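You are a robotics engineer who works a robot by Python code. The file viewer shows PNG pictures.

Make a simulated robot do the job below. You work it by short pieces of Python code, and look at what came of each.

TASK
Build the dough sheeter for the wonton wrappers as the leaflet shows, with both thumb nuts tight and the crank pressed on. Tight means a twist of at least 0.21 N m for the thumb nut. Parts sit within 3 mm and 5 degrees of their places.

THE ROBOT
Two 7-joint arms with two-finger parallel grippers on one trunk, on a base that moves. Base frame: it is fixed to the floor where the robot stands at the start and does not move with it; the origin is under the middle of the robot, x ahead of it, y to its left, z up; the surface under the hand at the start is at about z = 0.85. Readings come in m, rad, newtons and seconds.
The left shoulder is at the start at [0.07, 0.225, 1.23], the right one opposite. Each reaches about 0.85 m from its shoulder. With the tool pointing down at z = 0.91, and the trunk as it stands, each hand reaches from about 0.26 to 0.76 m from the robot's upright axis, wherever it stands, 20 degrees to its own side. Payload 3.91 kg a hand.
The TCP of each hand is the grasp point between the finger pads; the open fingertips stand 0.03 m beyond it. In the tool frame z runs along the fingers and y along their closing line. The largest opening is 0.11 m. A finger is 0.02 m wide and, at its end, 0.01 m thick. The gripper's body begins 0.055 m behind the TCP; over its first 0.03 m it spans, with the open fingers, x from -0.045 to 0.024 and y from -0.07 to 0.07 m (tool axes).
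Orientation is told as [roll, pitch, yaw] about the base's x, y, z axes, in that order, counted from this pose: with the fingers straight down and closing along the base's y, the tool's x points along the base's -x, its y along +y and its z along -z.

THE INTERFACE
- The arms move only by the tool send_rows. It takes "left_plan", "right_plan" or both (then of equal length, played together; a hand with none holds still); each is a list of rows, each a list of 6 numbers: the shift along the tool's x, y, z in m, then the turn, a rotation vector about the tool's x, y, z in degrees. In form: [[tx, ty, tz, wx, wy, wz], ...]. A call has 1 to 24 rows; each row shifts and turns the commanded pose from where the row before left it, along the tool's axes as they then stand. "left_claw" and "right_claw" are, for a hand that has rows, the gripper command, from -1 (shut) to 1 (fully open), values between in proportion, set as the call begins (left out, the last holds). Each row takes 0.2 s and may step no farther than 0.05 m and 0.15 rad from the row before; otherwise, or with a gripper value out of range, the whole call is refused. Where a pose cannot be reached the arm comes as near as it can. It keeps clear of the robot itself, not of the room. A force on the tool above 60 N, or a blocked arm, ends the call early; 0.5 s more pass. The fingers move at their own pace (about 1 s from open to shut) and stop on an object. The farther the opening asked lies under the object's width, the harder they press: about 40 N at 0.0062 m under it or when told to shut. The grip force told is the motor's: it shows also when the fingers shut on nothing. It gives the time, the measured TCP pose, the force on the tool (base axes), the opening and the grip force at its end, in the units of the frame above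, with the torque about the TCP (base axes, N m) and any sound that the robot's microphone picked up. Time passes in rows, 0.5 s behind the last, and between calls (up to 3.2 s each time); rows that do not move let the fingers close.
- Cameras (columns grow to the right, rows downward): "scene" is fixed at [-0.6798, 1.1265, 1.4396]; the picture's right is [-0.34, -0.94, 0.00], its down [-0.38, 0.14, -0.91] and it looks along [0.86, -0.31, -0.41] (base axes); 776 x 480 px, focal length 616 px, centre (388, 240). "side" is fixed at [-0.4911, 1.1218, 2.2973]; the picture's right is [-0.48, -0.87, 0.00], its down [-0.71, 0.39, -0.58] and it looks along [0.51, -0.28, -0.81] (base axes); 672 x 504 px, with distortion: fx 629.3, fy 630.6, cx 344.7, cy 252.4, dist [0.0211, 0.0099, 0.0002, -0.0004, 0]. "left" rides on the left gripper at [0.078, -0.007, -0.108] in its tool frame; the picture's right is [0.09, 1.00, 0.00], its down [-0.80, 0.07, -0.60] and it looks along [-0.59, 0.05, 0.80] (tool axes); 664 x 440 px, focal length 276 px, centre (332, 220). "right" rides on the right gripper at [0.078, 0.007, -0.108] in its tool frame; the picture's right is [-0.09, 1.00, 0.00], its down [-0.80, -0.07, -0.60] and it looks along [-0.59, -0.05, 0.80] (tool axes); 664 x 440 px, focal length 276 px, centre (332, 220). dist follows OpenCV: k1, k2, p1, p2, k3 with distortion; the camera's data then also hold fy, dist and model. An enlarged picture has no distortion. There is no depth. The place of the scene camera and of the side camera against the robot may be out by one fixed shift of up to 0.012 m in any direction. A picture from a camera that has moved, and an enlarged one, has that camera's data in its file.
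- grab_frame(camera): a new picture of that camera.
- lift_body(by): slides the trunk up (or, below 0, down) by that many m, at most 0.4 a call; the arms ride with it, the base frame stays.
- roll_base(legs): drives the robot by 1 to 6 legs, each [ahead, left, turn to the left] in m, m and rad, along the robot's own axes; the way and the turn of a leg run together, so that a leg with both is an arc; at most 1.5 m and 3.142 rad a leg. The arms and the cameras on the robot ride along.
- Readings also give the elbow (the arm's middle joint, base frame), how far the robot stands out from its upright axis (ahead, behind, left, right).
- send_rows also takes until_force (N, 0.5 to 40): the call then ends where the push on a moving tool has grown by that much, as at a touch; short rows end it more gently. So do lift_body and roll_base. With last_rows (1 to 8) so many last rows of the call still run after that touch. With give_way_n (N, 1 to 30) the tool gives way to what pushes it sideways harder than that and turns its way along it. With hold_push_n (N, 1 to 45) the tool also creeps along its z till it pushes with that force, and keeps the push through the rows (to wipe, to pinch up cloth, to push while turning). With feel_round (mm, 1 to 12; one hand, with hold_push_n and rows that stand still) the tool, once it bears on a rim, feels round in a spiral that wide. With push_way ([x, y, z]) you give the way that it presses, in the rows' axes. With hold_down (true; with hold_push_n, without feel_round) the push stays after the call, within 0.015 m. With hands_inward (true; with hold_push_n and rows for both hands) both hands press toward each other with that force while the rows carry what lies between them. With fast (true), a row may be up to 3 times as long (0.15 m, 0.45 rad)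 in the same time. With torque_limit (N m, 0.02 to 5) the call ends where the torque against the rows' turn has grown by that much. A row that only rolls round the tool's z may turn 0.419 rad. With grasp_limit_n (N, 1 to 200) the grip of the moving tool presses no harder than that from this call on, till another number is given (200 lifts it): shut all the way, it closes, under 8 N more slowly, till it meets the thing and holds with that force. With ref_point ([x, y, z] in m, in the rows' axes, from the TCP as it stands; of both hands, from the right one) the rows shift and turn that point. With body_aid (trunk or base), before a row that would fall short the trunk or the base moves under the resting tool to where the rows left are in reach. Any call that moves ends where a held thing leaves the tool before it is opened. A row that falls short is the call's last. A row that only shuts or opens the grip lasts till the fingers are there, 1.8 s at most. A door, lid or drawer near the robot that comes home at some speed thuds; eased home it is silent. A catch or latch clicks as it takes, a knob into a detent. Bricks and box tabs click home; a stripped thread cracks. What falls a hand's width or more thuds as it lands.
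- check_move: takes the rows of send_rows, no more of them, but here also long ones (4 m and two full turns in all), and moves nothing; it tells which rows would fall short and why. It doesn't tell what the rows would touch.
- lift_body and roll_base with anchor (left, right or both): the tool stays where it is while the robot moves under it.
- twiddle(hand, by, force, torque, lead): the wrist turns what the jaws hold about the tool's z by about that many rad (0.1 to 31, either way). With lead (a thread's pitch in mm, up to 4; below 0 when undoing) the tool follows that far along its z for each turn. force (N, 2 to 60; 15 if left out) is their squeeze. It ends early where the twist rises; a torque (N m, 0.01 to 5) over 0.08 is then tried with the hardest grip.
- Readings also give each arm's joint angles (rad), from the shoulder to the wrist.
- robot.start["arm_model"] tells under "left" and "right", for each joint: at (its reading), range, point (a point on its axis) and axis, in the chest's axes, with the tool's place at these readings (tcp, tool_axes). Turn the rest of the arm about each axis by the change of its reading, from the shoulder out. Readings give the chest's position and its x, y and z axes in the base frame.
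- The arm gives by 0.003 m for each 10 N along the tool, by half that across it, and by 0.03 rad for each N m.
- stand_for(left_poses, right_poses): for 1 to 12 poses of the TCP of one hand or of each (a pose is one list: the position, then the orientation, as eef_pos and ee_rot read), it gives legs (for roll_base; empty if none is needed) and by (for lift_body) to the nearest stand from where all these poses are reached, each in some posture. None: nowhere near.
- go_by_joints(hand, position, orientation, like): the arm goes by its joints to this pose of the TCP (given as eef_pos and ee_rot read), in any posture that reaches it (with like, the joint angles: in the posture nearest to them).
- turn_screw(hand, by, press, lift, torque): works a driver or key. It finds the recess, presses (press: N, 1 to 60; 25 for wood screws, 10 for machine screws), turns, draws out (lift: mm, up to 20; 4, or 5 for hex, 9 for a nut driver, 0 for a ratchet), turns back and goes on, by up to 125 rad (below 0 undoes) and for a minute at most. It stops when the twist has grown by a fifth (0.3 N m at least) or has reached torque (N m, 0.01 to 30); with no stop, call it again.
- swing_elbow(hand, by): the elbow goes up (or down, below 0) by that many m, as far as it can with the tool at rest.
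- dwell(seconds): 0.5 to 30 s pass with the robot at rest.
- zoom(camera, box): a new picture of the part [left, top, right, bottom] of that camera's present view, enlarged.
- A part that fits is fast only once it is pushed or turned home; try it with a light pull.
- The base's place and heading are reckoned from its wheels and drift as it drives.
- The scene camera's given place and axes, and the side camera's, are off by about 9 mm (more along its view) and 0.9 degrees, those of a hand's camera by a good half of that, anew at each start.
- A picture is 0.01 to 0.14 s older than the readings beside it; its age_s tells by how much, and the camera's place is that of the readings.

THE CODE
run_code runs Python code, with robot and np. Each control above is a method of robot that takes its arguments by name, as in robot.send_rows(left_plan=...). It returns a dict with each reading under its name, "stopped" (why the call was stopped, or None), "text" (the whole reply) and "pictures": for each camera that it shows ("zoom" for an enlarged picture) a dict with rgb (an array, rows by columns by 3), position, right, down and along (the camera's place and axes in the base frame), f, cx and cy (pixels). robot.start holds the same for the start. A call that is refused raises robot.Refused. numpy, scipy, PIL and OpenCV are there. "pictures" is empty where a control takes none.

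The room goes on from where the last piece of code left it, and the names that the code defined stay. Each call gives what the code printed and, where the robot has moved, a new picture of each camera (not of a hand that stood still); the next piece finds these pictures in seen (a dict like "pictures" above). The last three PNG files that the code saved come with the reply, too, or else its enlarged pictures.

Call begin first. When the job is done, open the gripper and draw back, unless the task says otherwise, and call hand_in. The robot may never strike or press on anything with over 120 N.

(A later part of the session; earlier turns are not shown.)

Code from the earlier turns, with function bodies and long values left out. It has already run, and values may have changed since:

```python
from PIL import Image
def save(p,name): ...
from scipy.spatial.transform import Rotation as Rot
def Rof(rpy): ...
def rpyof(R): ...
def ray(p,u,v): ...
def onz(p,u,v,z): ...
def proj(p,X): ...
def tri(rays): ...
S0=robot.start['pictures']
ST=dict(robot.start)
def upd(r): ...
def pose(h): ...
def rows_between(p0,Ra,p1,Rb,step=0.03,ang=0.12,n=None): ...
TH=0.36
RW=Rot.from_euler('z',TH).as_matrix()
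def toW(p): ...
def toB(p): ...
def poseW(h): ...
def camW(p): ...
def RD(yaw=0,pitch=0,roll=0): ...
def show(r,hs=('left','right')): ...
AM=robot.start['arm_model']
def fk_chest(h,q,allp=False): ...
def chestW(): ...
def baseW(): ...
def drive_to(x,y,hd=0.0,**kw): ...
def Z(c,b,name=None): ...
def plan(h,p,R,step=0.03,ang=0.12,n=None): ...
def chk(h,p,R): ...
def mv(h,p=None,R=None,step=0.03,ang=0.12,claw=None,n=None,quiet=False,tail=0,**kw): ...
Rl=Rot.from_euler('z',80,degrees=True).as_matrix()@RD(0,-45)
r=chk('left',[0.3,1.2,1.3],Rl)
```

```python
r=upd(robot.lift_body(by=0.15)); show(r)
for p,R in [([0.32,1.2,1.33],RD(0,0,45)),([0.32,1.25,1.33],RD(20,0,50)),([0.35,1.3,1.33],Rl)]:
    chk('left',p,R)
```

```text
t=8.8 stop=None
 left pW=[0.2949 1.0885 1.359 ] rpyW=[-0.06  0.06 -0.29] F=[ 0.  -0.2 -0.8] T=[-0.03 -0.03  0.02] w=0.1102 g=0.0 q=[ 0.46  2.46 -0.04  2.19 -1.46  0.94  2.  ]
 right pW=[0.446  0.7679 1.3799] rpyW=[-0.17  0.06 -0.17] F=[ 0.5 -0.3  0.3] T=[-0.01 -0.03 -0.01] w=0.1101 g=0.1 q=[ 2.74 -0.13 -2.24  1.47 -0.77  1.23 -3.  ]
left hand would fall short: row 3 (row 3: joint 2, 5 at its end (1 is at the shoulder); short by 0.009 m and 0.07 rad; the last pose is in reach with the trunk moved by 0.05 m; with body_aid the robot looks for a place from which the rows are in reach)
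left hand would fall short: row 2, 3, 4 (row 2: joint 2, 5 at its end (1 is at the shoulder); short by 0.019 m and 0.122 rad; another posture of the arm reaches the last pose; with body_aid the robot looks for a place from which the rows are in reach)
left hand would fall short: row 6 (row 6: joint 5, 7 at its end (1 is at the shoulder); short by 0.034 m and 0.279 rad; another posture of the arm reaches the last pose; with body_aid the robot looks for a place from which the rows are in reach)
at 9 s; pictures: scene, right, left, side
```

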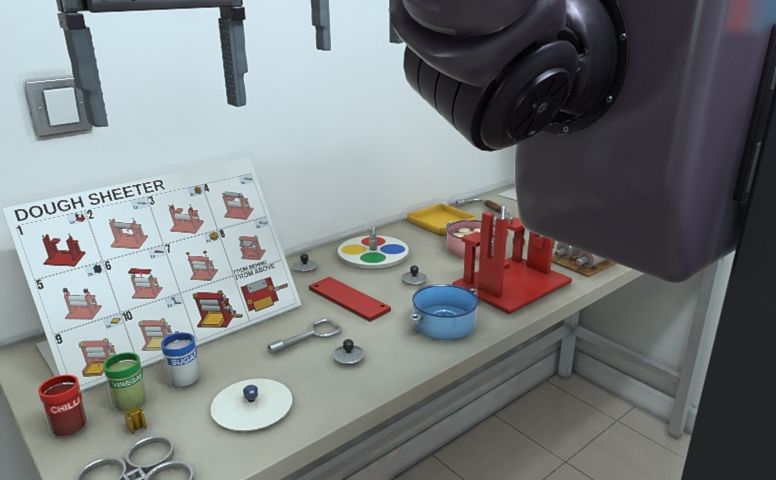

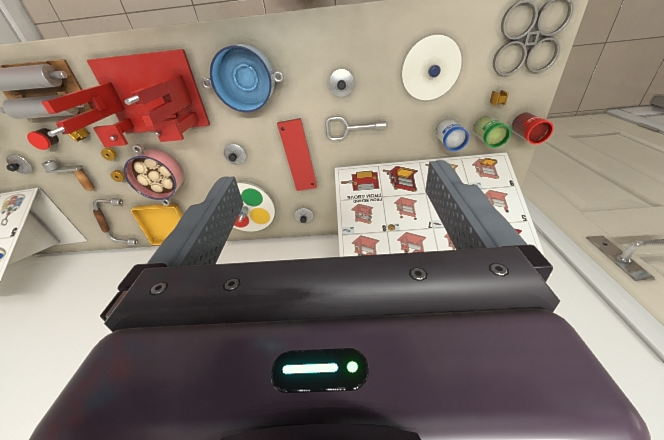

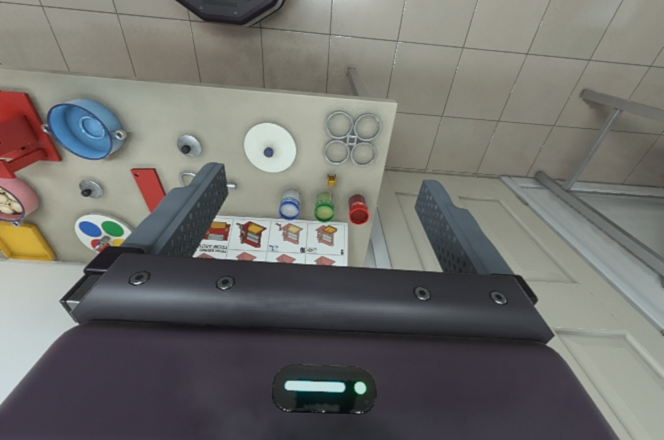

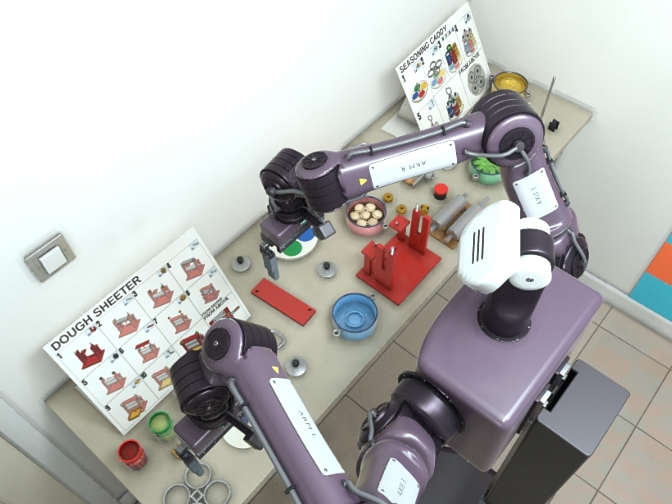

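```python
from scipy.optimize import least_squares
LIM=np.array(AM['left']['range'])
def fkW(h,q,allp=False,dz=0,dxy=(0,0)):
    c,Rc=chestW(); c=c+np.array([dxy[0],dxy[1],dz])
    P,Rt,pts,axs=fk_chest(h,q,True)
    return (c+Rc@P,Rc@Rt,c+pts@Rc.T) if allp else (c+Rc@P,Rc@Rt)
def ik(h,p,R,q0,dz=0,dxy=(0,0),wmid=0.01):
    mid=LIM.mean(1);half=(LIM[:,1]-LIM[:,0])/2
    def f(q):
        P,Rt=fkW(h,q,dz=dz,dxy=dxy)
        return np.r_[(P-p)*10,Rot.from_matrix(R.T@Rt).as_rotvec()*3,wmid*((q-mid)/half)**3*3]
    s=least_squares(f,np.clip(q0,LIM[:,0]+1e-3,LIM[:,1]-1e-3),bounds=(LIM[:,0],LIM[:,1]),max_nfev=60)
    q=s.x;e=np.linalg.norm(f(q)[:6]);m=np.min(np.minimum(q-LIM[:,0],LIM[:,1]-q))
    return q,e,m
def iks(h,p,R,n=12,dz=0,dxy=(0,0),pr=True):
    rng=np.random.default_rng(0);out=[]
    for i in range(n):
        q0=np.array([0.3,0.5,0,1.3,0,-1.2,0]) if i==0 else rng.uniform(LIM[:,0],LIM[:,1])
        q,e,m=ik(h,np.array(p,float),R,q0,dz,dxy)
        if e<0.01 and not any(np.abs(q-o[0]).max()<0.25 for o in out): out.append((q,e,m))
    out.sort(key=lambda o:-o[2])
    if pr:
        for q,e,m in out: print(h,q.round(2),'margin %.2f'%m,'elbow',fkW(h,q,True,dz,dxy)[2][3].round(2))
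    return out
b=baseW()
iks('left',[0.45,b[1]+0.25,1.1],RD(0));print()
iks('right',[0.45,b[1]-0.25,1.1],RD(0));print()
iks('left',[0.35,1.3,1.33],Rl);print()
iks('left',[0.52,1.10,0.87],RD(0));
```

```text
left [ 1.97  0.92 -2.13  1.94 -1.27  0.14  2.55] margin 0.20 elbow [0.26 1.16 1.45]
left [-0.91  2.38  0.65  1.97 -1.01  0.26  2.64] margin 0.19 elbow [0.27 1.13 1.5 ]

right [ 1.97  0.91 -2.12  1.93 -1.27  0.14  2.55] margin 0.20 elbow [0.26 0.25 1.45]
right [-0.92  2.38  0.66  1.97 -1.01  0.27  2.64] margin 0.18 elbow [0.26 0.28 1.5 ]

left [ 1.68 -0.32  1.16  2.07  1.18 -0.   -2.  ] margin 0.08 elbow [0.37 0.85 1.42]
left [ 0.23  2.45 -0.34  2.06 -1.26 -0.04 -2.96] margin 0.04 elbow [0.05 1.13 1.6 ]
left [ 2.2  -0.4   1.67  2.12  0.65  0.18 -2.2 ] margin 0.00 elbow [0.31 0.83 1.54]

left [ 0.35  0.24  0.36  1.07 -0.8  -1.45  0.37] margin 0.56 elbow [0.2  1.01 1.11]
left [ 1.08  0.81 -1.59  0.97 -1.07 -0.07  1.72] margin 0.40 elbow [0.27 1.13 1.27]
left [ 1.1  -0.15  1.62  0.92  1.18 -0.3  -2.29] margin 0.25 elbow [0.34 0.9  1.24]
at 9 s; pictures: none, as the robot has not moved
```

```python
chk('left',[0.34,1.2,1.30],RD(0,0,42))
r=mv('left',[0.34,1.2,1.30],RD(0,0,42))
```

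```text
every row is in reach
t=11.4 stop=None
 left pW=[0.339  1.2014 1.3011] rpyW=[42.17  0.17  0.11] F=[-0.6  0.4 -0.4] T=[ 0.03 -0.   -0.02] w=0.1102 g=0.1 q=[ 0.03  2.57 -0.06  2.26 -1.37  0.18  2.25]
 >left joints allow a turn about the tool's z of: [5.236, -0.698]
at 11 s; pictures: scene, left, side
```

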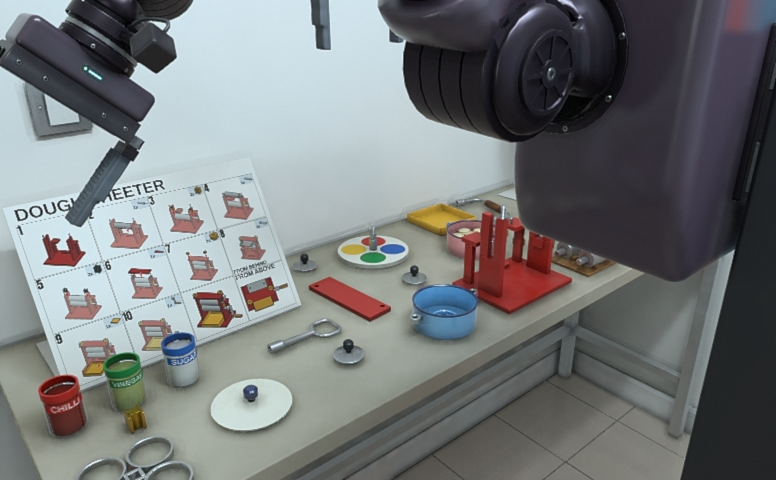

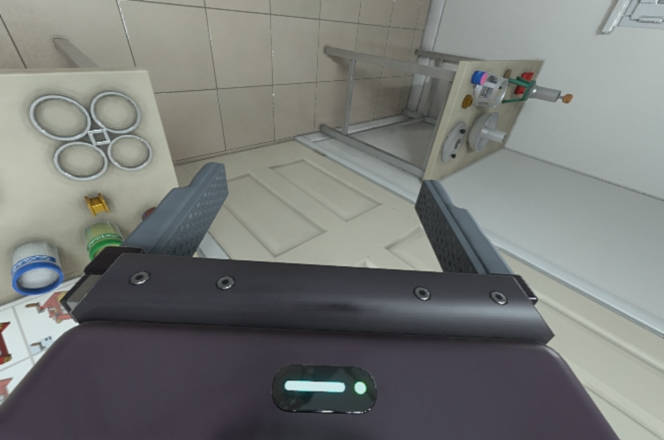

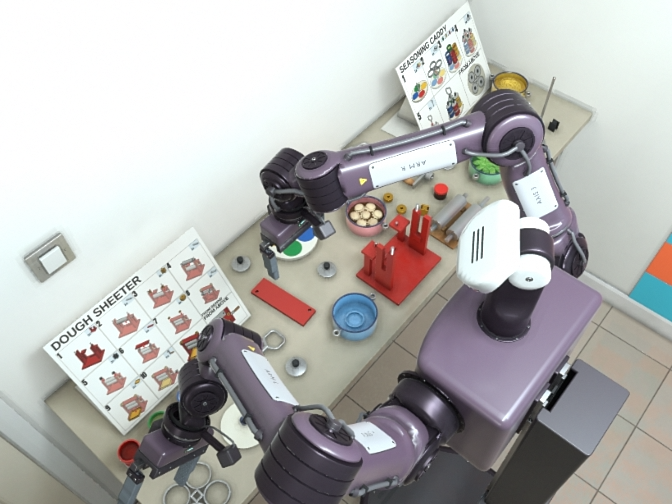

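```python
def Zr(c,b,name,k=0):
    r=robot.zoom(camera=c,box=[float(x) for x in b]); p=r['pictures']['zoom']
    Image.fromarray(np.ascontiguousarray(np.rot90(p['rgb'],k))).save(name); return camW(p)
Zr('left',[410,45,610,185],'z0.png',1);Zr('left',[440,50,550,120],'z1.png',1);Zr('left',[425,105,535,180],'z2.png',1);
```

```text
at 11 s; pictures: z0.png, z1.png, z2.png
```

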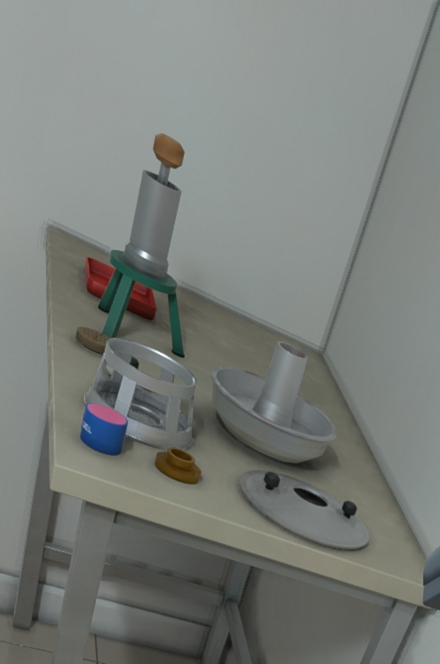

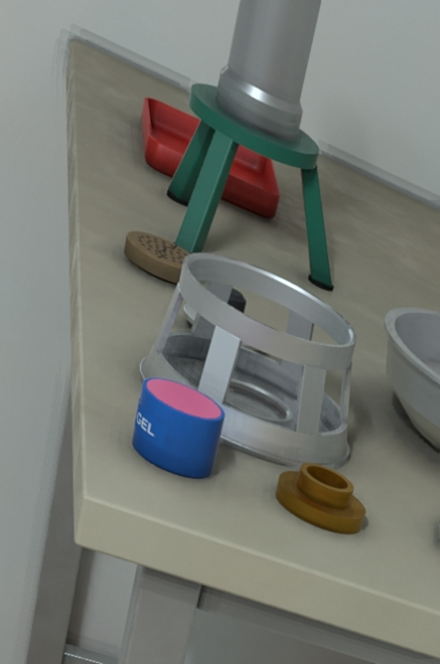

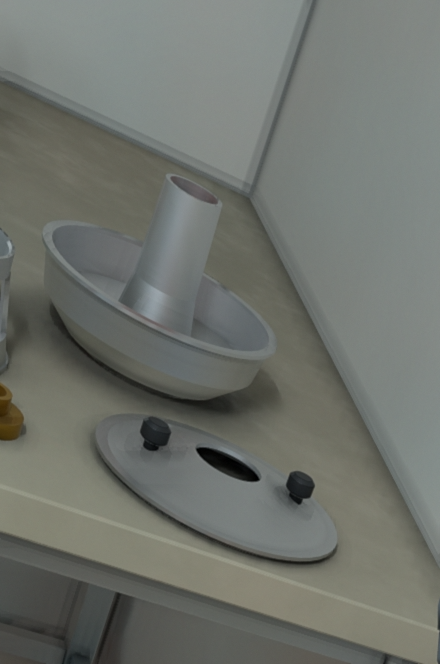

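```python
sc=camW(S0['scene']);sd=camW(S0['side'])
for n,a,b in [('TL',(3,207),(43,346)),('TR',(251,157),(195,227)),('BR',(301,306),(251,316)),('2TL',(517,104),(394,69)),('2TR',(596,86),(467,2))]:
    print(n,tri([ray(sc,*a),ray(sd,*b)]))
r=mv('left',[0.42,1.12,1.33],RD(0,0,0))
```

```text
TL (array([0.8191, 1.1651, 1.0992]), [0.0009873546129828678, 0.0009873546129827227])
TR (array([0.8147, 0.7426, 1.0984]), [0.002173854239160159, 0.002173854239160203])
BR (array([0.673 , 0.7394, 0.8263]), [0.0025523983315338976, 0.0025523983315339444])
2TL (array([ 0.8039, -0.0432,  1.0972]), [0.012490526890672073, 0.012490526890672246])
2TR (array([ 0.8326, -0.4708,  1.0917]), [0.012497683222317424, 0.01249768322231784])
t=13.4 stop=None
 left pW=[0.4184 1.1207 1.3339] rpyW=[-0.29 -0.17 -0.06] F=[-0.7 -0.4 -1.1] T=[ 0.    0.   -0.02] w=0.1102 g=0.0 q=[-0.06  2.43  0.12  1.8  -1.33  0.83  1.99]
 >left joints allow a turn about the tool's z of: [5.061, -1.047]
at 13 s; pictures: scene, left, side
```

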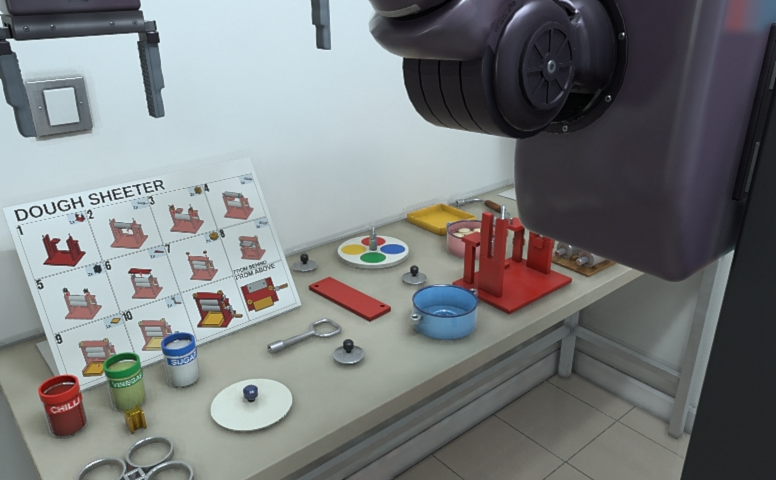

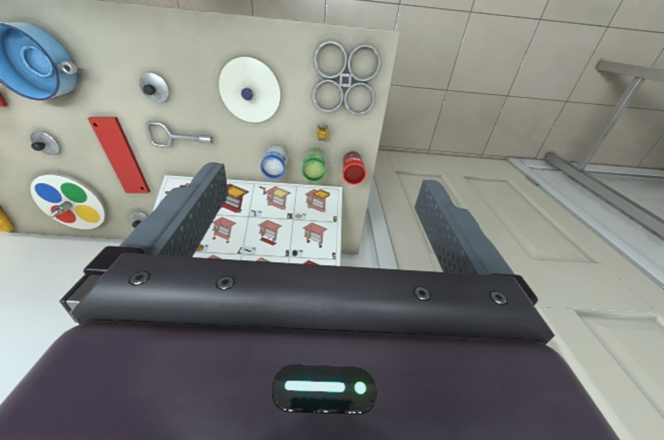

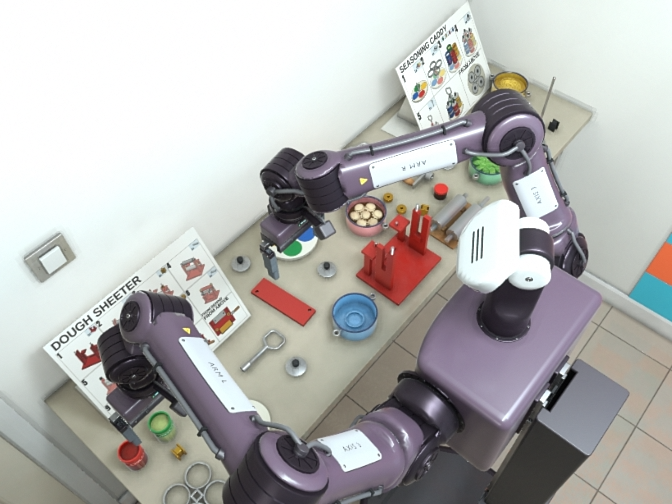

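```python
b=baseW()
chk('left',[0.45,b[1]+0.33,1.33],RD(0,-48))
r=mv('left',[0.45,b[1]+0.33,1.33],RD(0,-48))
r=drive_to(-0.15,b[1]); 
r=upd(robot.roll_base(legs=[[0,0,1.5]])); print(baseW()); show(r)
```

```text
every row is in reach
t=16.1 stop=None
 left pW=[0.451  1.0316 1.3263] rpyW=[  0.   -47.78   0.11] F=[ 0.1 -0.1 -0.2] T=[-0.03 -0.01  0.04] w=0.1102 g=0.1 q=[ 0.61  1.95 -0.15  2.43 -1.04 -0.04  2.44]
 >left joints allow a turn about the tool's z of: [5.585, -0.524]
base [-0.151   0.7045  0.    ] None
[-0.151  0.708  1.529]
t=22.1 stop=None
 left pW=[-0.4642  1.1606  1.3256] rpyW=[  0.06 -47.84  88.01] F=[-0.5 -0.1  0. ] T=[0.01 0.02 0.  ] w=0.1102 g=0.1 q=[ 0.61  1.95 -0.15  2.43 -1.04 -0.04  2.44]
 right pW=[-0.2024  1.1437  1.3814] rpyW=[-0.29 -0.   87.72] F=[ 0.3 -0.  -0.7] T=[-0.05  0.02  0.  ] w=0.1101 g=0.1 q=[ 2.75 -0.13 -2.24  1.47 -0.77  1.24 -3.  ]
at 22 s; pictures: scene, right, left, side
```

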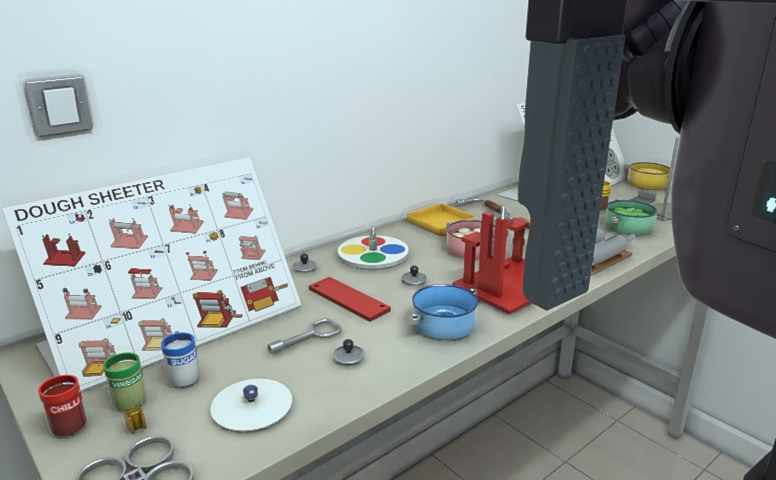

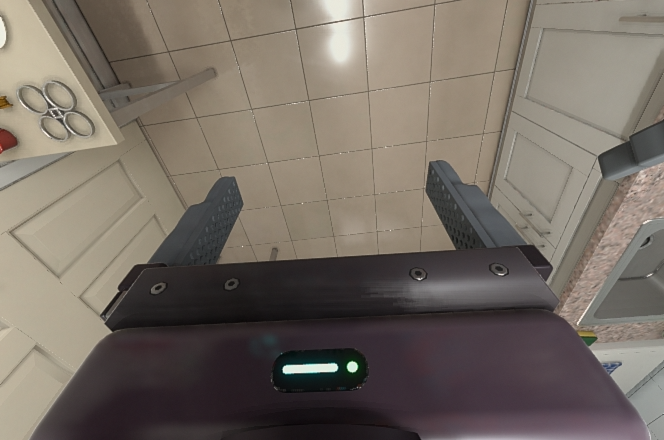

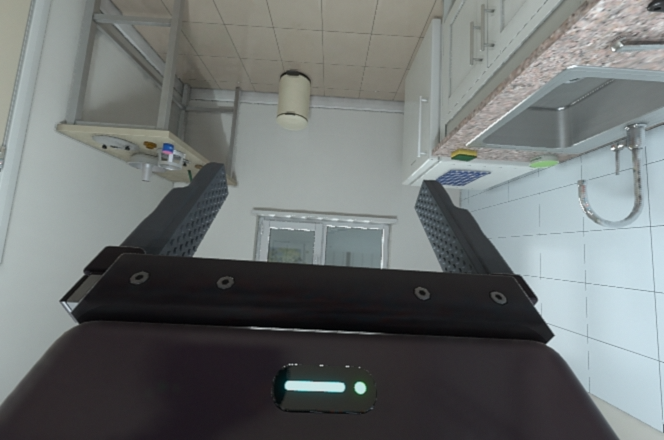

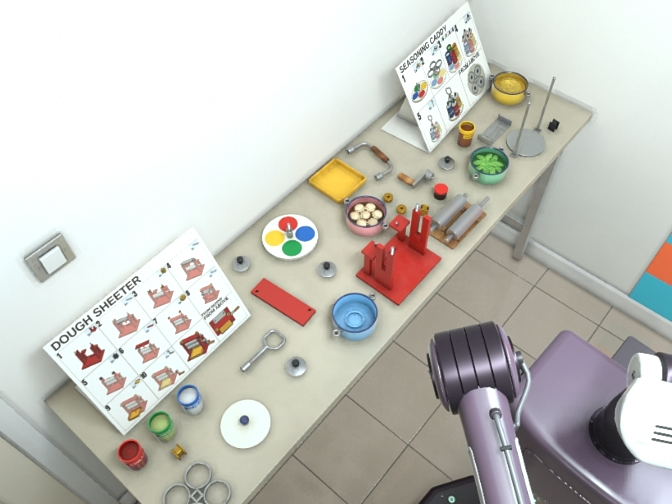

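```python
cr=camW(seen['right']);cl=camW(seen['left'])
for uv in[(530,20),(490,195),(215,73)]: print(onz(cr,*uv,0))
print('counter edge',onz(cl,437,150,0.9),onz(cl,580,10,0.9))
print('table2',onz(cl,57,125,0.85),onz(cl,168,131,0.85),onz(cl,168,30,0),onz(cl,238,90,0), 'bin',onz(cl,295,72,0))
Z('side',[220,120,480,320],'z0.png');Z('side',[100,220,400,460],'z1.png');Zr('left',[40,100,240,230],'z2.png',2);
```

```text
[-1.0607  1.1864  0.    ]
[-1.0727  2.0826  0.    ]
[0.3807 1.2103 0.    ]
counter edge [-0.9011  2.1429  0.9   ] [-0.8745  1.4587  0.9   ]
table2 [0.8295 2.3    0.85  ] [0.3003 2.2752 0.85  ] [0.6542 2.716  0.    ] [0.4058 3.3692 0.    ] bin [-0.1342  3.052   0.    ]
at 22 s; pictures: z0.png, z1.png, z2.png
```

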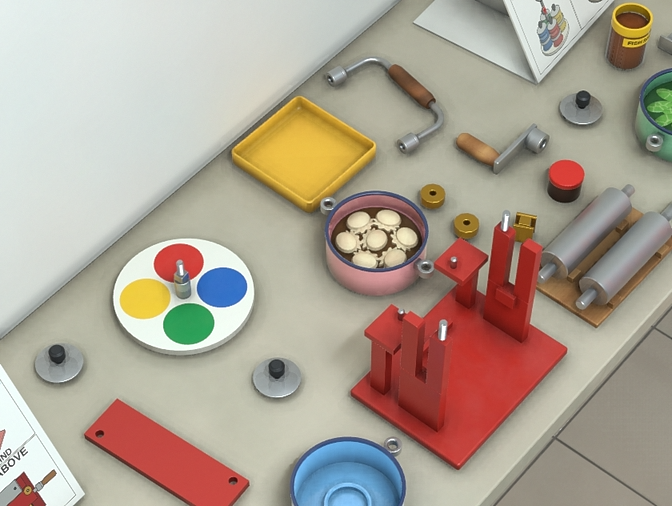

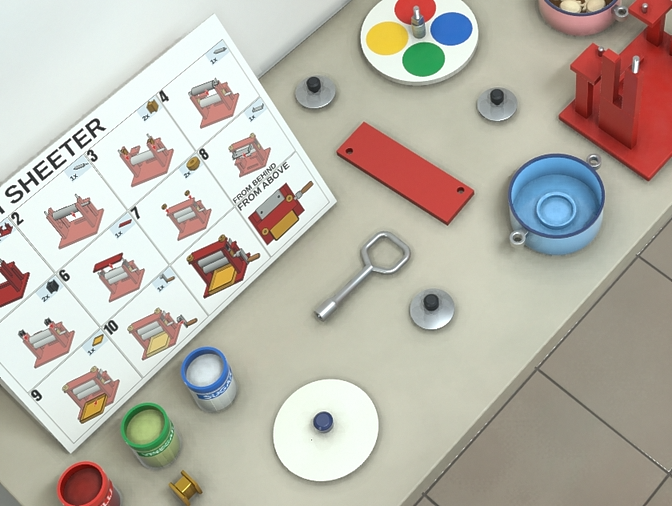

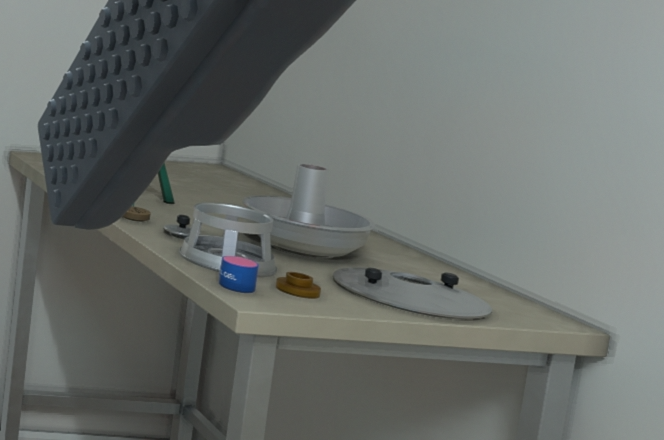

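```python
r=mv('left',None,None,claw=-0.9,n=1,quiet=True)
r=upd(robot.roll_base(legs=[[1.0,-0.04,-0.35]])); print(baseW()); show(r)
```

```text
[0.0966 1.647  1.171 ]
t=30.5 stop=None
 left pW=[-0.0335  2.1858  1.3259] rpyW=[  0.06 -47.67  67.21] F=[0.4 0.1 0.5] T=[0.   0.01 0.01] w=0.0053 g=0.0 q=[ 0.61  1.95 -0.15  2.43 -1.04 -0.04  2.44]
 right pW=[0.2076 2.0769 1.3809] rpyW=[-0.34  0.17 67.15] F=[ 1.   0.2 -0.7] T=[-0.02 -0.02  0.  ] w=0.1101 g=0.1 q=[ 2.75 -0.13 -2.24  1.47 -0.77  1.24 -3.  ]
at 31 s; pictures: scene, right, left, side
```

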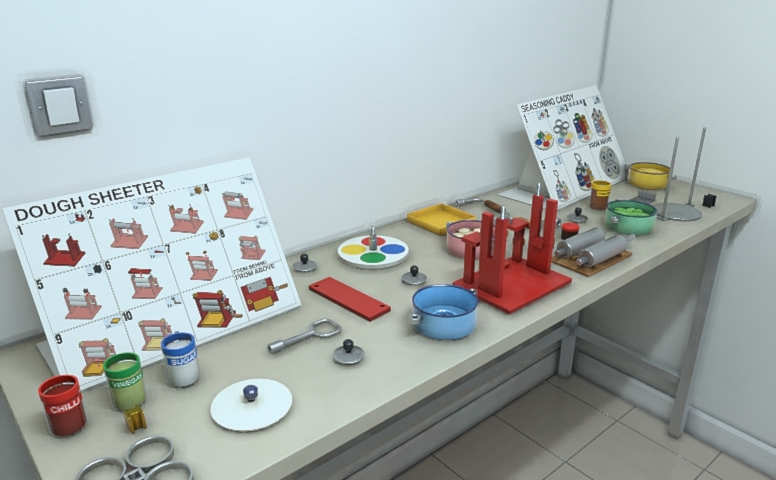

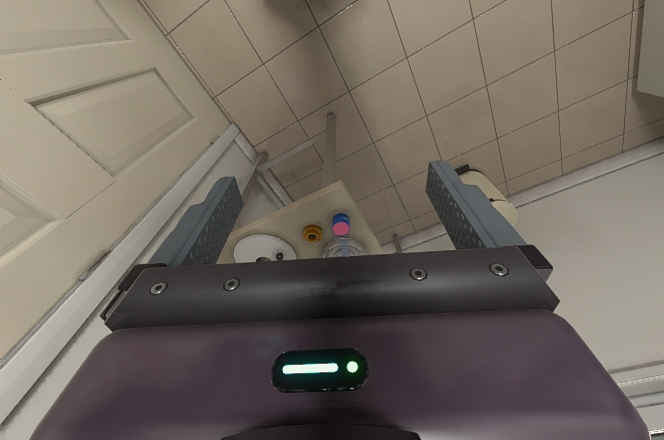

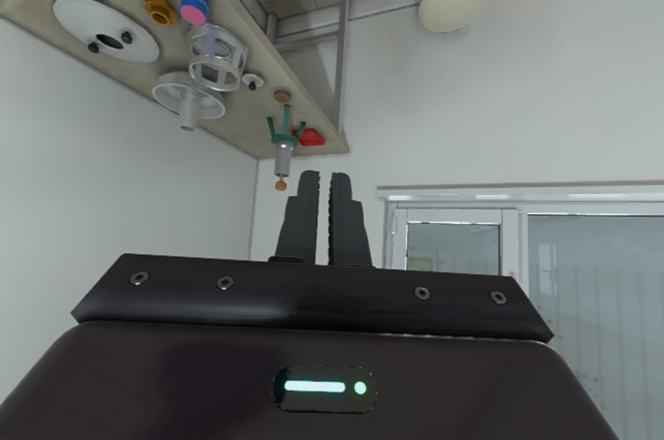

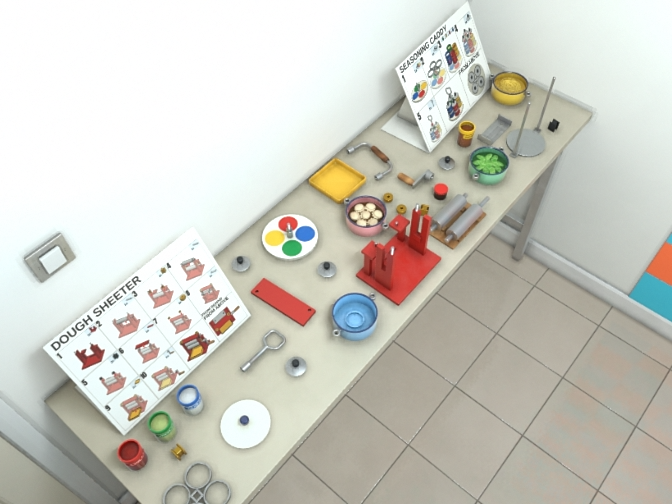

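```python
Zr('left',[30,0,360,200],'z0.png',2);Z('side',[460,50,600,170],'z1.png');Z('scene',[590,140,730,240],'z2.png');
```

```text
at 31 s; pictures: z0.png, z1.png, z2.png
```

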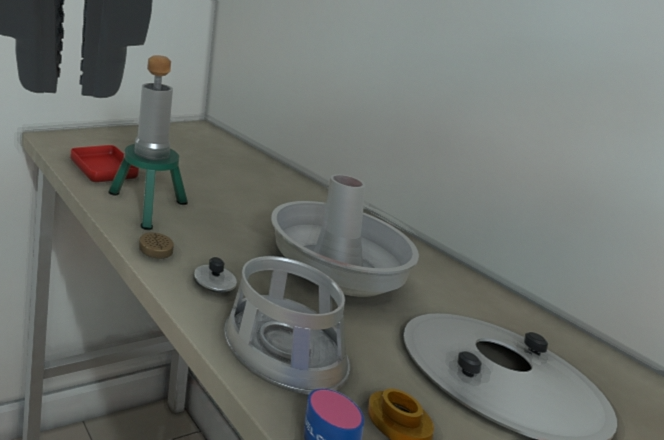

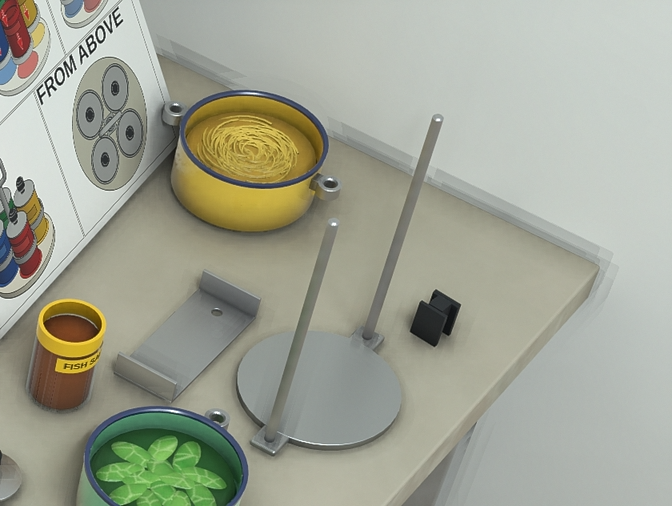

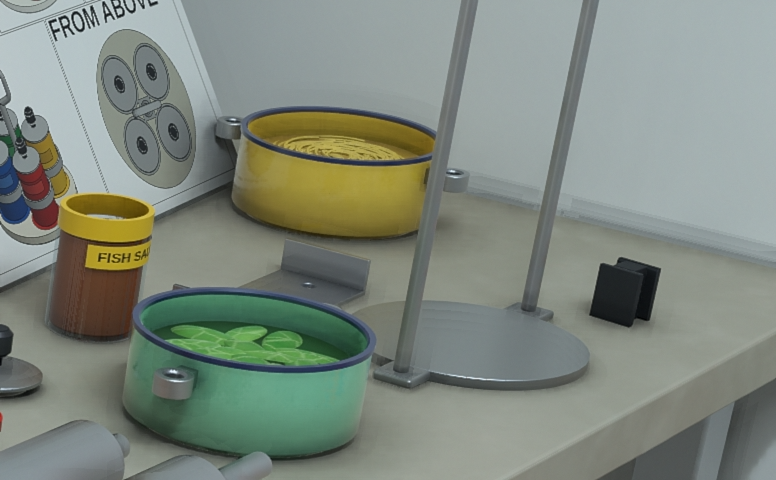

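```python
r=upd(robot.roll_base(legs=[[0,0,1.5]])); print(baseW()); 
Zr('left',[0,0,664,270],'z0.png',2)
r=upd(robot.roll_base(legs=[[0,0,1.35]])); print(baseW()); show(r)
```

```text
[0.1025 1.6477 2.701 ]
[ 0.097   1.6473 -2.231 ]
t=38.0 stop=None
 left pW=[0.0798 1.0941 1.3258] rpyW=[   0.06  -47.78 -128.06] F=[-0.2  0.1  0.2] T=[ 0.03 -0.01  0.01] w=0.0053 g=0.0 q=[ 0.61  1.95 -0.15  2.43 -1.04 -0.04  2.44]
 right pW=[-0.1222  1.2618  1.3818] rpyW=[  -0.17    0.06 -128.23] F=[ 0.4 -0.9  0.5] T=[ 0.01 -0.04  0.04] w=0.1101 g=0.1 q=[ 2.75 -0.13 -2.24  1.47 -0.77  1.24 -3.  ]
at 38 s; pictures: scene, right, left, side, z0.png
```

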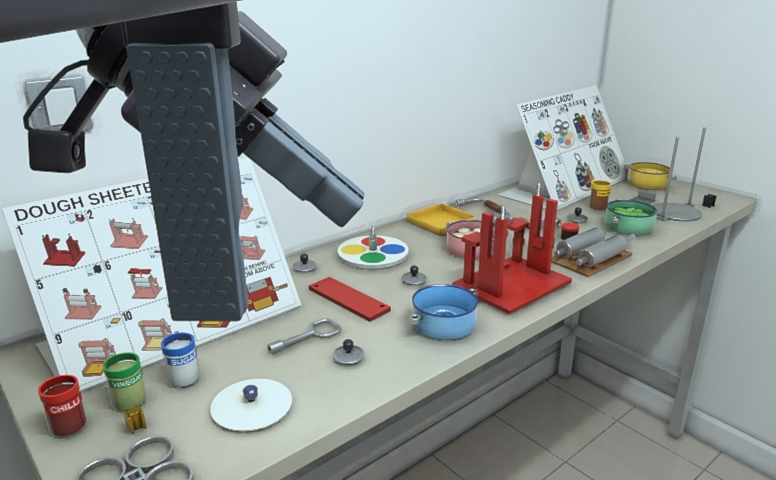

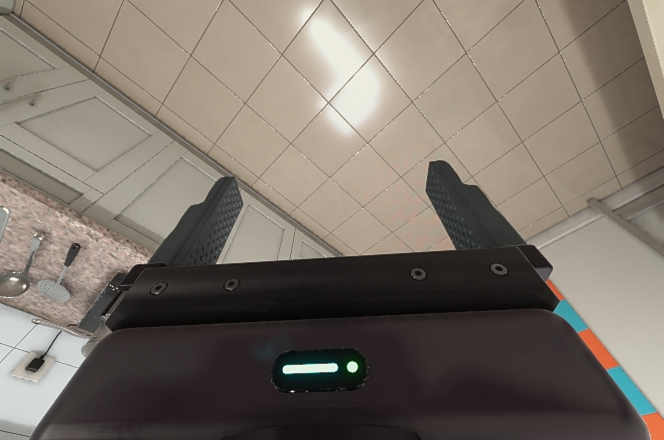

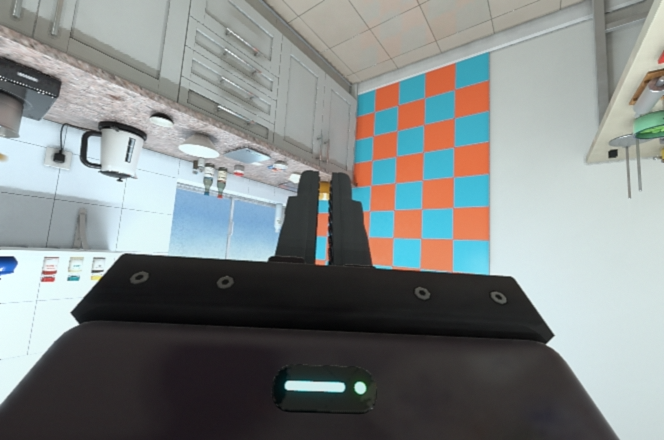

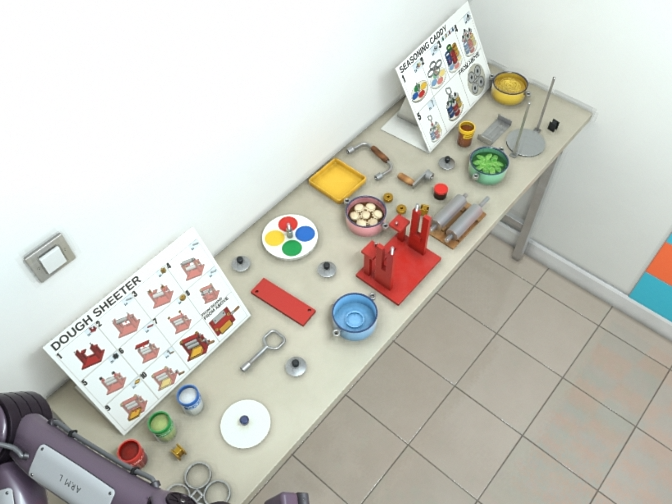

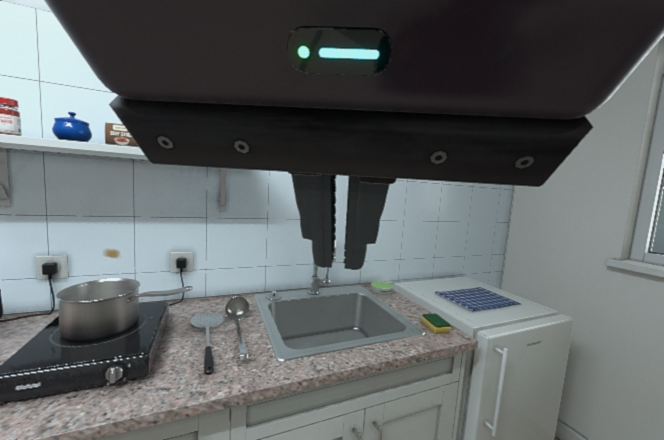

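```python
def wrap(a): return (a+np.pi)%(2*np.pi)-np.pi
def drive_xy(x,y,**kw):
    b=baseW(); c,s=np.cos(b[2]),np.sin(b[2]); dx,dy=x-b[0],y-b[1]
    r=upd(robot.roll_base(legs=[[float(c*dx+s*dy),float(-s*dx+c*dy),0]],**kw)); print('base',baseW(),r['stopped']); return r
def turn_to(hd):
    r=upd(robot.roll_base(legs=[[0,0,float(wrap(hd-baseW()[2]))]])); print('base',baseW(),r['stopped']); return r
drive_xy(-0.08,1.45)
turn_to(0)
drive_xy(-0.08,0.88)
b=baseW()
chk('left',[b[0]+0.45,b[1]+0.3,1.25],RD(0))
r=mv('left',[b[0]+0.45,b[1]+0.3,1.25],RD(0),claw=1)
```

```text
base [-0.0874  1.4478 -2.238 ] None
base [-0.0851  1.4456  0.091 ] None
base [-0.0803  0.8859  0.106 ] None
every row is in reach
t=52.2 stop=None
 left pW=[0.3735 1.191  1.2495] rpyW=[-0.17 -0.06 -0.06] F=[0.1 0.8 0.1] T=[-0.03  0.01  0.02] w=0.1095 g=0.1 q=[-0.57  2.51  0.63  1.83 -1.16  0.66  2.43]
 >left joints allow a turn about the tool's z of: [5.411, -0.524]
at 52 s; pictures: scene, right, left, side
```

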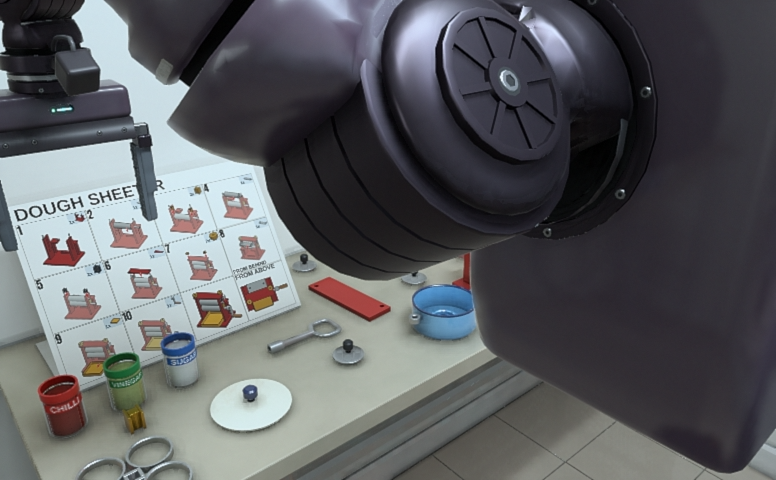

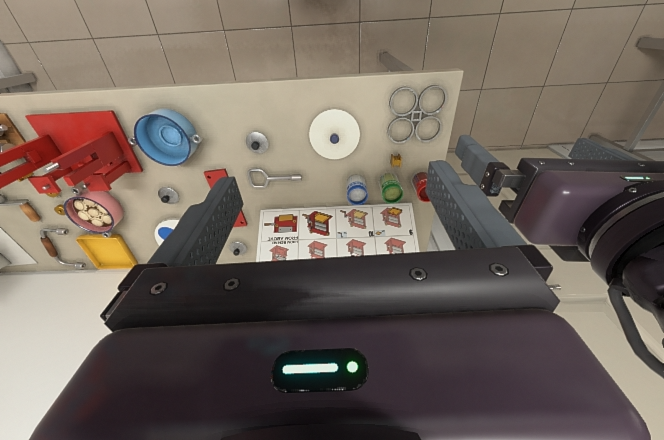

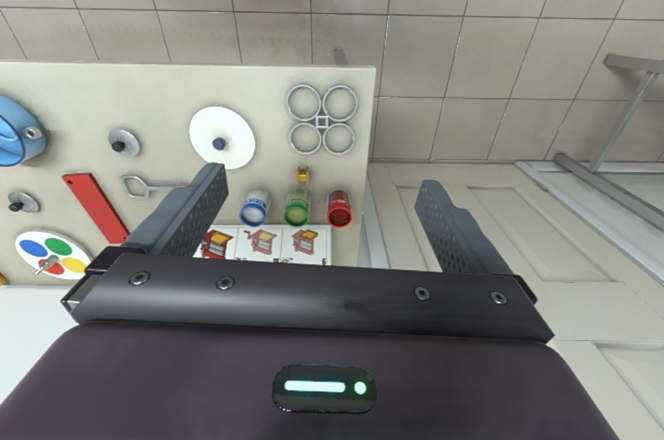

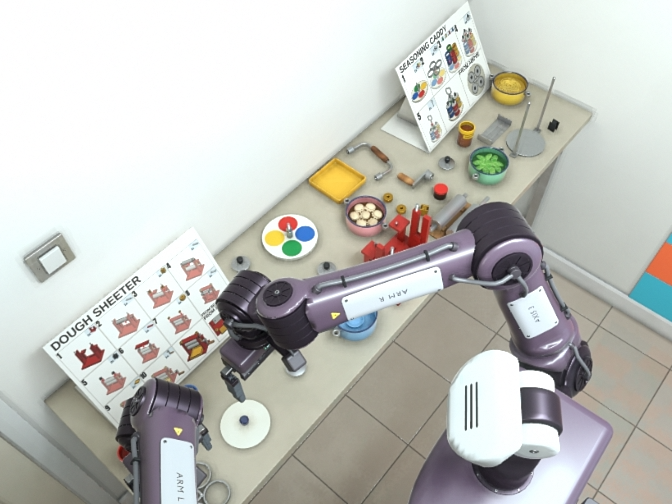

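```python
OW=np.zeros(3)
def toWv(v): return RW.T@np.array(v,float)
def toW(p): return RW.T@(np.array(p,float)-OW)
def toB(p): return RW@np.array(p,float)+OW
def camW(p):
    q=dict(p); q['position']=toW(p['position'])
    for k in('right','down','along'): q[k]=toWv(p[k])
    return q
def show(r,hs=('left','right')):
    s=f"t={r.get('time')} stop={r.get('stopped')}"
    for h in hs:
        R=RW.T@Rof(r[h+'_ee_rot'])
        s+=f"\n {h} pW={toW(r[h+'_eef_pos'])} rpyW={np.degrees(rpyof(R)).round(2)} F={toWv(r[h+'_force']).round(1)} T={toWv(r[h+'_wrist_torque']).round(2)} w={r[h+'_grip_width']} g={r[h+'_grip_force']} q={np.array(r[h+'_joint angles']).round(2)}"
    known=('time','left_','right_','trunk travel','robot x','stands out','chest')
    for l in r['text'].split('\n'):
        if l.strip() and not l.startswith(known) and 'joints allow' not in l: s+='\n >'+l
    print(s)
def baseW():
    x,y,hd=ST['robot x, y, heading']; p=toW([x,y,0]); return np.array([p[0],p[1],wrap(hd-TH)])
def rereg(meas,ref):
    "meas: points in present W, ref: where they should be"
    global TH,RW,OW
    m=np.array(meas)[:,:2];f=np.array(ref)[:,:2]
    mc=m.mean(0);fc=f.mean(0);H=(m-mc).T@(f-fc)
    a=np.arctan2(H[0,1]-H[1,0],H[0,0]+H[1,1])   # rotation meas->ref
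    mB=toB([mc[0],mc[1],0])
    TH=TH-a;RW=Rot.from_euler('z',TH).as_matrix();OW=mB-RW@np.array([fc[0],fc[1],0]);OW[2]=0
    Ra=Rot.from_euler('z',a).as_matrix()[:2,:2]
    print('rot',np.degrees(a),'shift',fc-mc,'resid',np.linalg.norm((m-mc)@Ra.T+fc-f,axis=1))
cl=camW(seen['left']);cr=camW(seen['right'])
a=onz(cl,376,67,0.85);b=onz(cl,0,62,0.85);print(a,b,np.degrees(np.arctan2(*(a-b)[:2])))
a2=onz(cr,463,70,0.85);b2=onz(cr,0,94,0.85);print(a2,b2,np.degrees(np.arctan2(*(a2-b2)[:2])))
d=(a-b)/np.linalg.norm(a-b)
rereg([a,a-d],[[0.356,1.23],[0.356,0.23]])
print(baseW())
```

```text
[0.3564 1.2606 0.85  ] [0.4019 0.6577 0.85  ] -4.312956364054082
[0.3551 1.266  0.85  ] [0.4215 0.2818 0.85  ] -3.865041527609767
rot -4.312956364054083 shift [-0.038 -0.032] resid [0. 0.]
[-0.1054  0.8887  0.0307]
at 52 s; pictures: none, as the robot has not moved
```

```python
drive_xy(0.0,0.88)
r=upd(robot.lift_body(by=0.05)); print(ST['trunk travel left (down, up)'],chestW()[0])
b=baseW()
for z in(0.87,0.95,1.05,1.12,1.2):
    for n in (0.45,0.55):
        print('z',z,'n',n); iks('left',[n,b[1]+0.2,z],RD(0),n=8)
```

```text
base [-0.0004  0.8791  0.0277] None
[-0.923, 0.017] [0.0015 0.8809 1.4284]
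z 0.87 n 0.45
left [ 0.16  0.14 -0.14  1.28 -0.83 -1.35  0.9 ] margin 0.55 elbow [0.13 1.15 1.14]
left [ 0.83  0.56 -1.4   1.21 -1.09 -0.47  2.01] margin 0.38 elbow [0.25 1.26 1.25]
z 0.87 n 0.55
left [ 0.6   0.15 -0.34  0.72 -0.8  -1.14  0.93] margin 0.55 elbow [0.24 1.15 1.19]
left [ 0.96  0.22 -1.32  0.53 -1.08 -0.36  1.67] margin 0.39 elbow [0.31 1.16 1.26]
left [ 1.03 -0.36  1.58  0.56  1.04 -0.1  -1.78] margin 0.04 elbow [0.31 1.03 1.28]
z 0.95 n 0.45
left [ 0.06  0.03 -0.22  1.6   0.49 -1.66 -0.3 ] margin 0.35 elbow [0.1  1.11 1.13]
left [ 1.18  0.66 -1.73  1.49 -1.14 -0.27  2.33] margin 0.32 elbow [0.28 1.28 1.33]
z 0.95 n 0.55
left [ 0.46  0.03 -0.    1.09 -0.81 -1.54  0.76] margin 0.43 elbow [0.21 1.12 1.17]
left [ 1.23  0.39 -1.72  0.96 -1.16 -0.1   2.11] margin 0.31 elbow [0.32 1.21 1.33]
left [ 1.57 -0.4   2.51  1.12  0.68  0.35 -2.49] margin 0.00 elbow [0.35 1.01 1.41]
z 1.05 n 0.45
left [ 1.57  0.71 -1.96  1.73 -1.19 -0.06  2.55] margin 0.28 elbow [0.3  1.29 1.42]
left [ 0.12  0.1  -0.24  1.84  0.34 -1.94 -0.13] margin 0.06 elbow [0.11 1.13 1.13]
z 1.05 n 0.55
left [ 1.56  0.47 -1.96  1.25 -1.19  0.11  2.34] margin 0.27 elbow [0.33 1.23 1.42]
left [ 0.43  0.02 -0.21  1.42  0.38 -1.86 -0.21] margin 0.15 elbow [0.2  1.11 1.16]
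z 1.12 n 0.45
left [ 1.83  0.71 -2.06  1.84 -1.21  0.11  2.64] margin 0.25 elbow [0.29 1.3  1.48]
left [-1.11  2.54  0.81  1.88 -1.    0.22  2.73] margin 0.03 elbow [0.29 1.27 1.53]
z 1.12 n 0.55
left [ 1.78  0.48 -2.07  1.37 -1.21  0.25  2.42] margin 0.25 elbow [0.33 1.24 1.47]
z 1.2 n 0.45
left [ 2.11  0.69 -2.14  1.91 -1.24  0.31  2.69] margin 0.22 elbow [0.27 1.29 1.54]
left [-0.91  2.52  0.84  1.93 -1.1   0.38  2.74] margin 0.05 elbow [0.26 1.28 1.57]
z 1.2 n 0.55
left [ 2.01  0.46 -2.17  1.43 -1.23  0.44  2.47] margin 0.23 elbow [0.31 1.23 1.54]
at 55 s; pictures: scene, right, left, side
```

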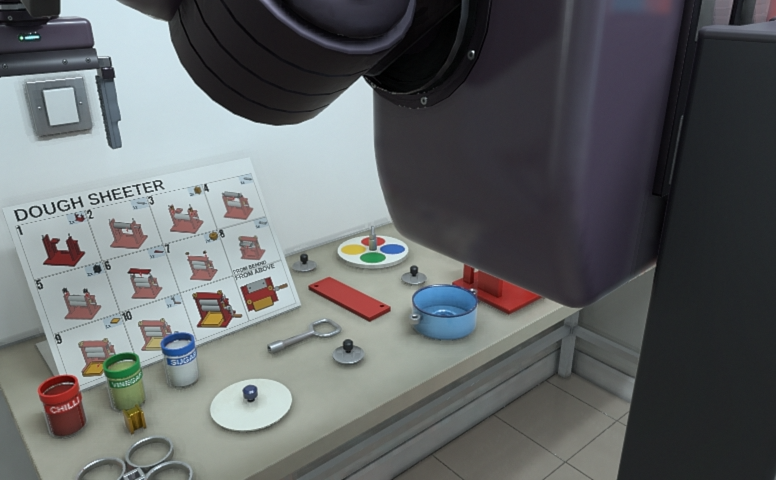

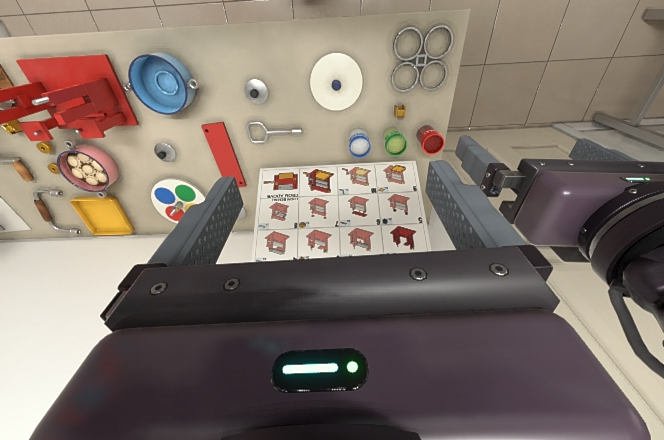

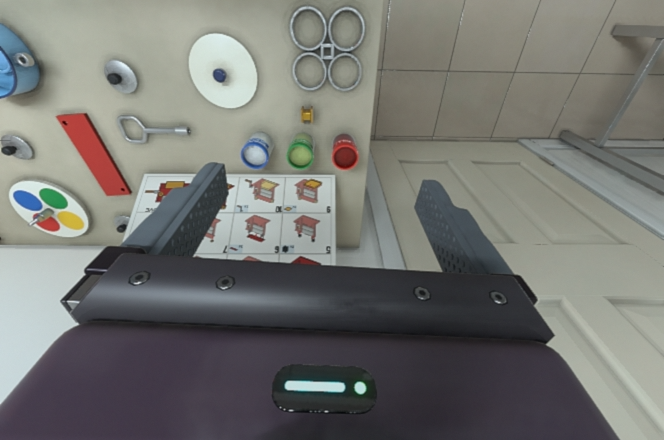

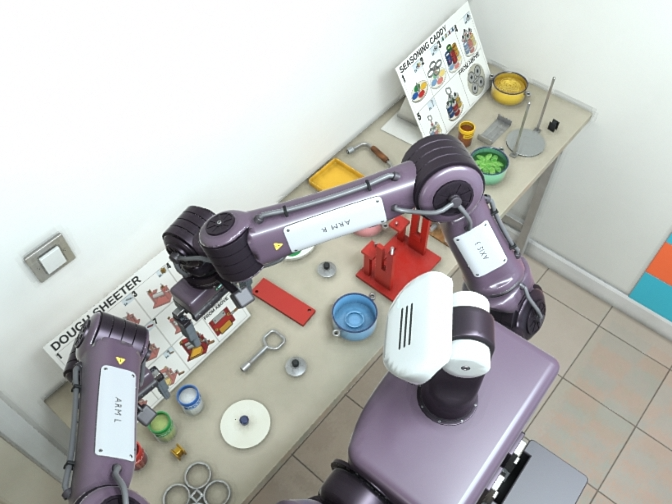

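```python
QO=np.array([1.8,0.7,-2.05,1.8,-1.2,0.1,2.6])
QN=np.array([0.16,0.14,-0.14,1.28,-0.83,-1.35,0.9])
def gj(h,p,R,q0=None,quiet=False):
    if q0 is None: q0=np.array(ST[h+'_joint angles'])
    q,e,m=ik(h,np.array(p,float),R,q0)
    print('ik',q.round(2),round(e,4),round(m,2))
    r=upd(robot.go_by_joints(hand=h,position=[float(x) for x in toB(p)],orientation=[float(x) for x in rpyof(RW@R)],like=[float(x) for x in q]))
    if not quiet: show(r,(h,))
    return r
b=baseW()
r=mv('right',[0.45,b[1]-0.15,1.35],None)
r=gj('right',[0.45,b[1]-0.25,1.27],RD(0),QO)
r=gj('left',[0.45,b[1]+0.25,1.25],RD(0),QO)
```

```text
t=57.7 stop=None
 right pW=[0.438  0.8149 1.3811] rpyW=[-0.17  0.06  1.93] F=[-0.1  0.3  0.8] T=[ 0.02 -0.01  0.01] w=0.1101 g=0.0 q=[ 2.9   0.11 -2.55  1.89 -0.48  1.06 -3.01]
 >right hand out of reach, approached as far as the arm can: row 6 (row 6: joint 3, 7 at its end (1 is at the shoulder); short by 0.01 m and 0.0 rad)
ik [ 2.42  0.86 -2.29  1.95 -1.35  0.46  2.55] 0.0004 0.11
t=64.9 stop=None
 right pW=[0.4493 0.6293 1.2714] rpyW=[ 0.11 -0.06  0.04] F=[-0.5 -0.6 -0.5] T=[-0.02  0.01 -0.05] w=0.1101 g=0.0 q=[ 2.37  0.9  -2.21  1.96 -1.42  0.44  2.54]
ik [ 2.31  0.78 -2.24  1.9  -1.3   0.43  2.54] 0.0003 0.16
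t=72.0 stop=None
 left pW=[0.4491 1.1293 1.2486] rpyW=[-0.23 -0.06 -0.24] F=[ 0.4 -0.3 -0.2] T=[-0.01 -0.    0.03] w=0.1095 g=0.0 q=[ 2.29  0.8  -2.21  1.92 -1.32  0.42  2.54]
at 72 s; pictures: scene, right, left, side
```

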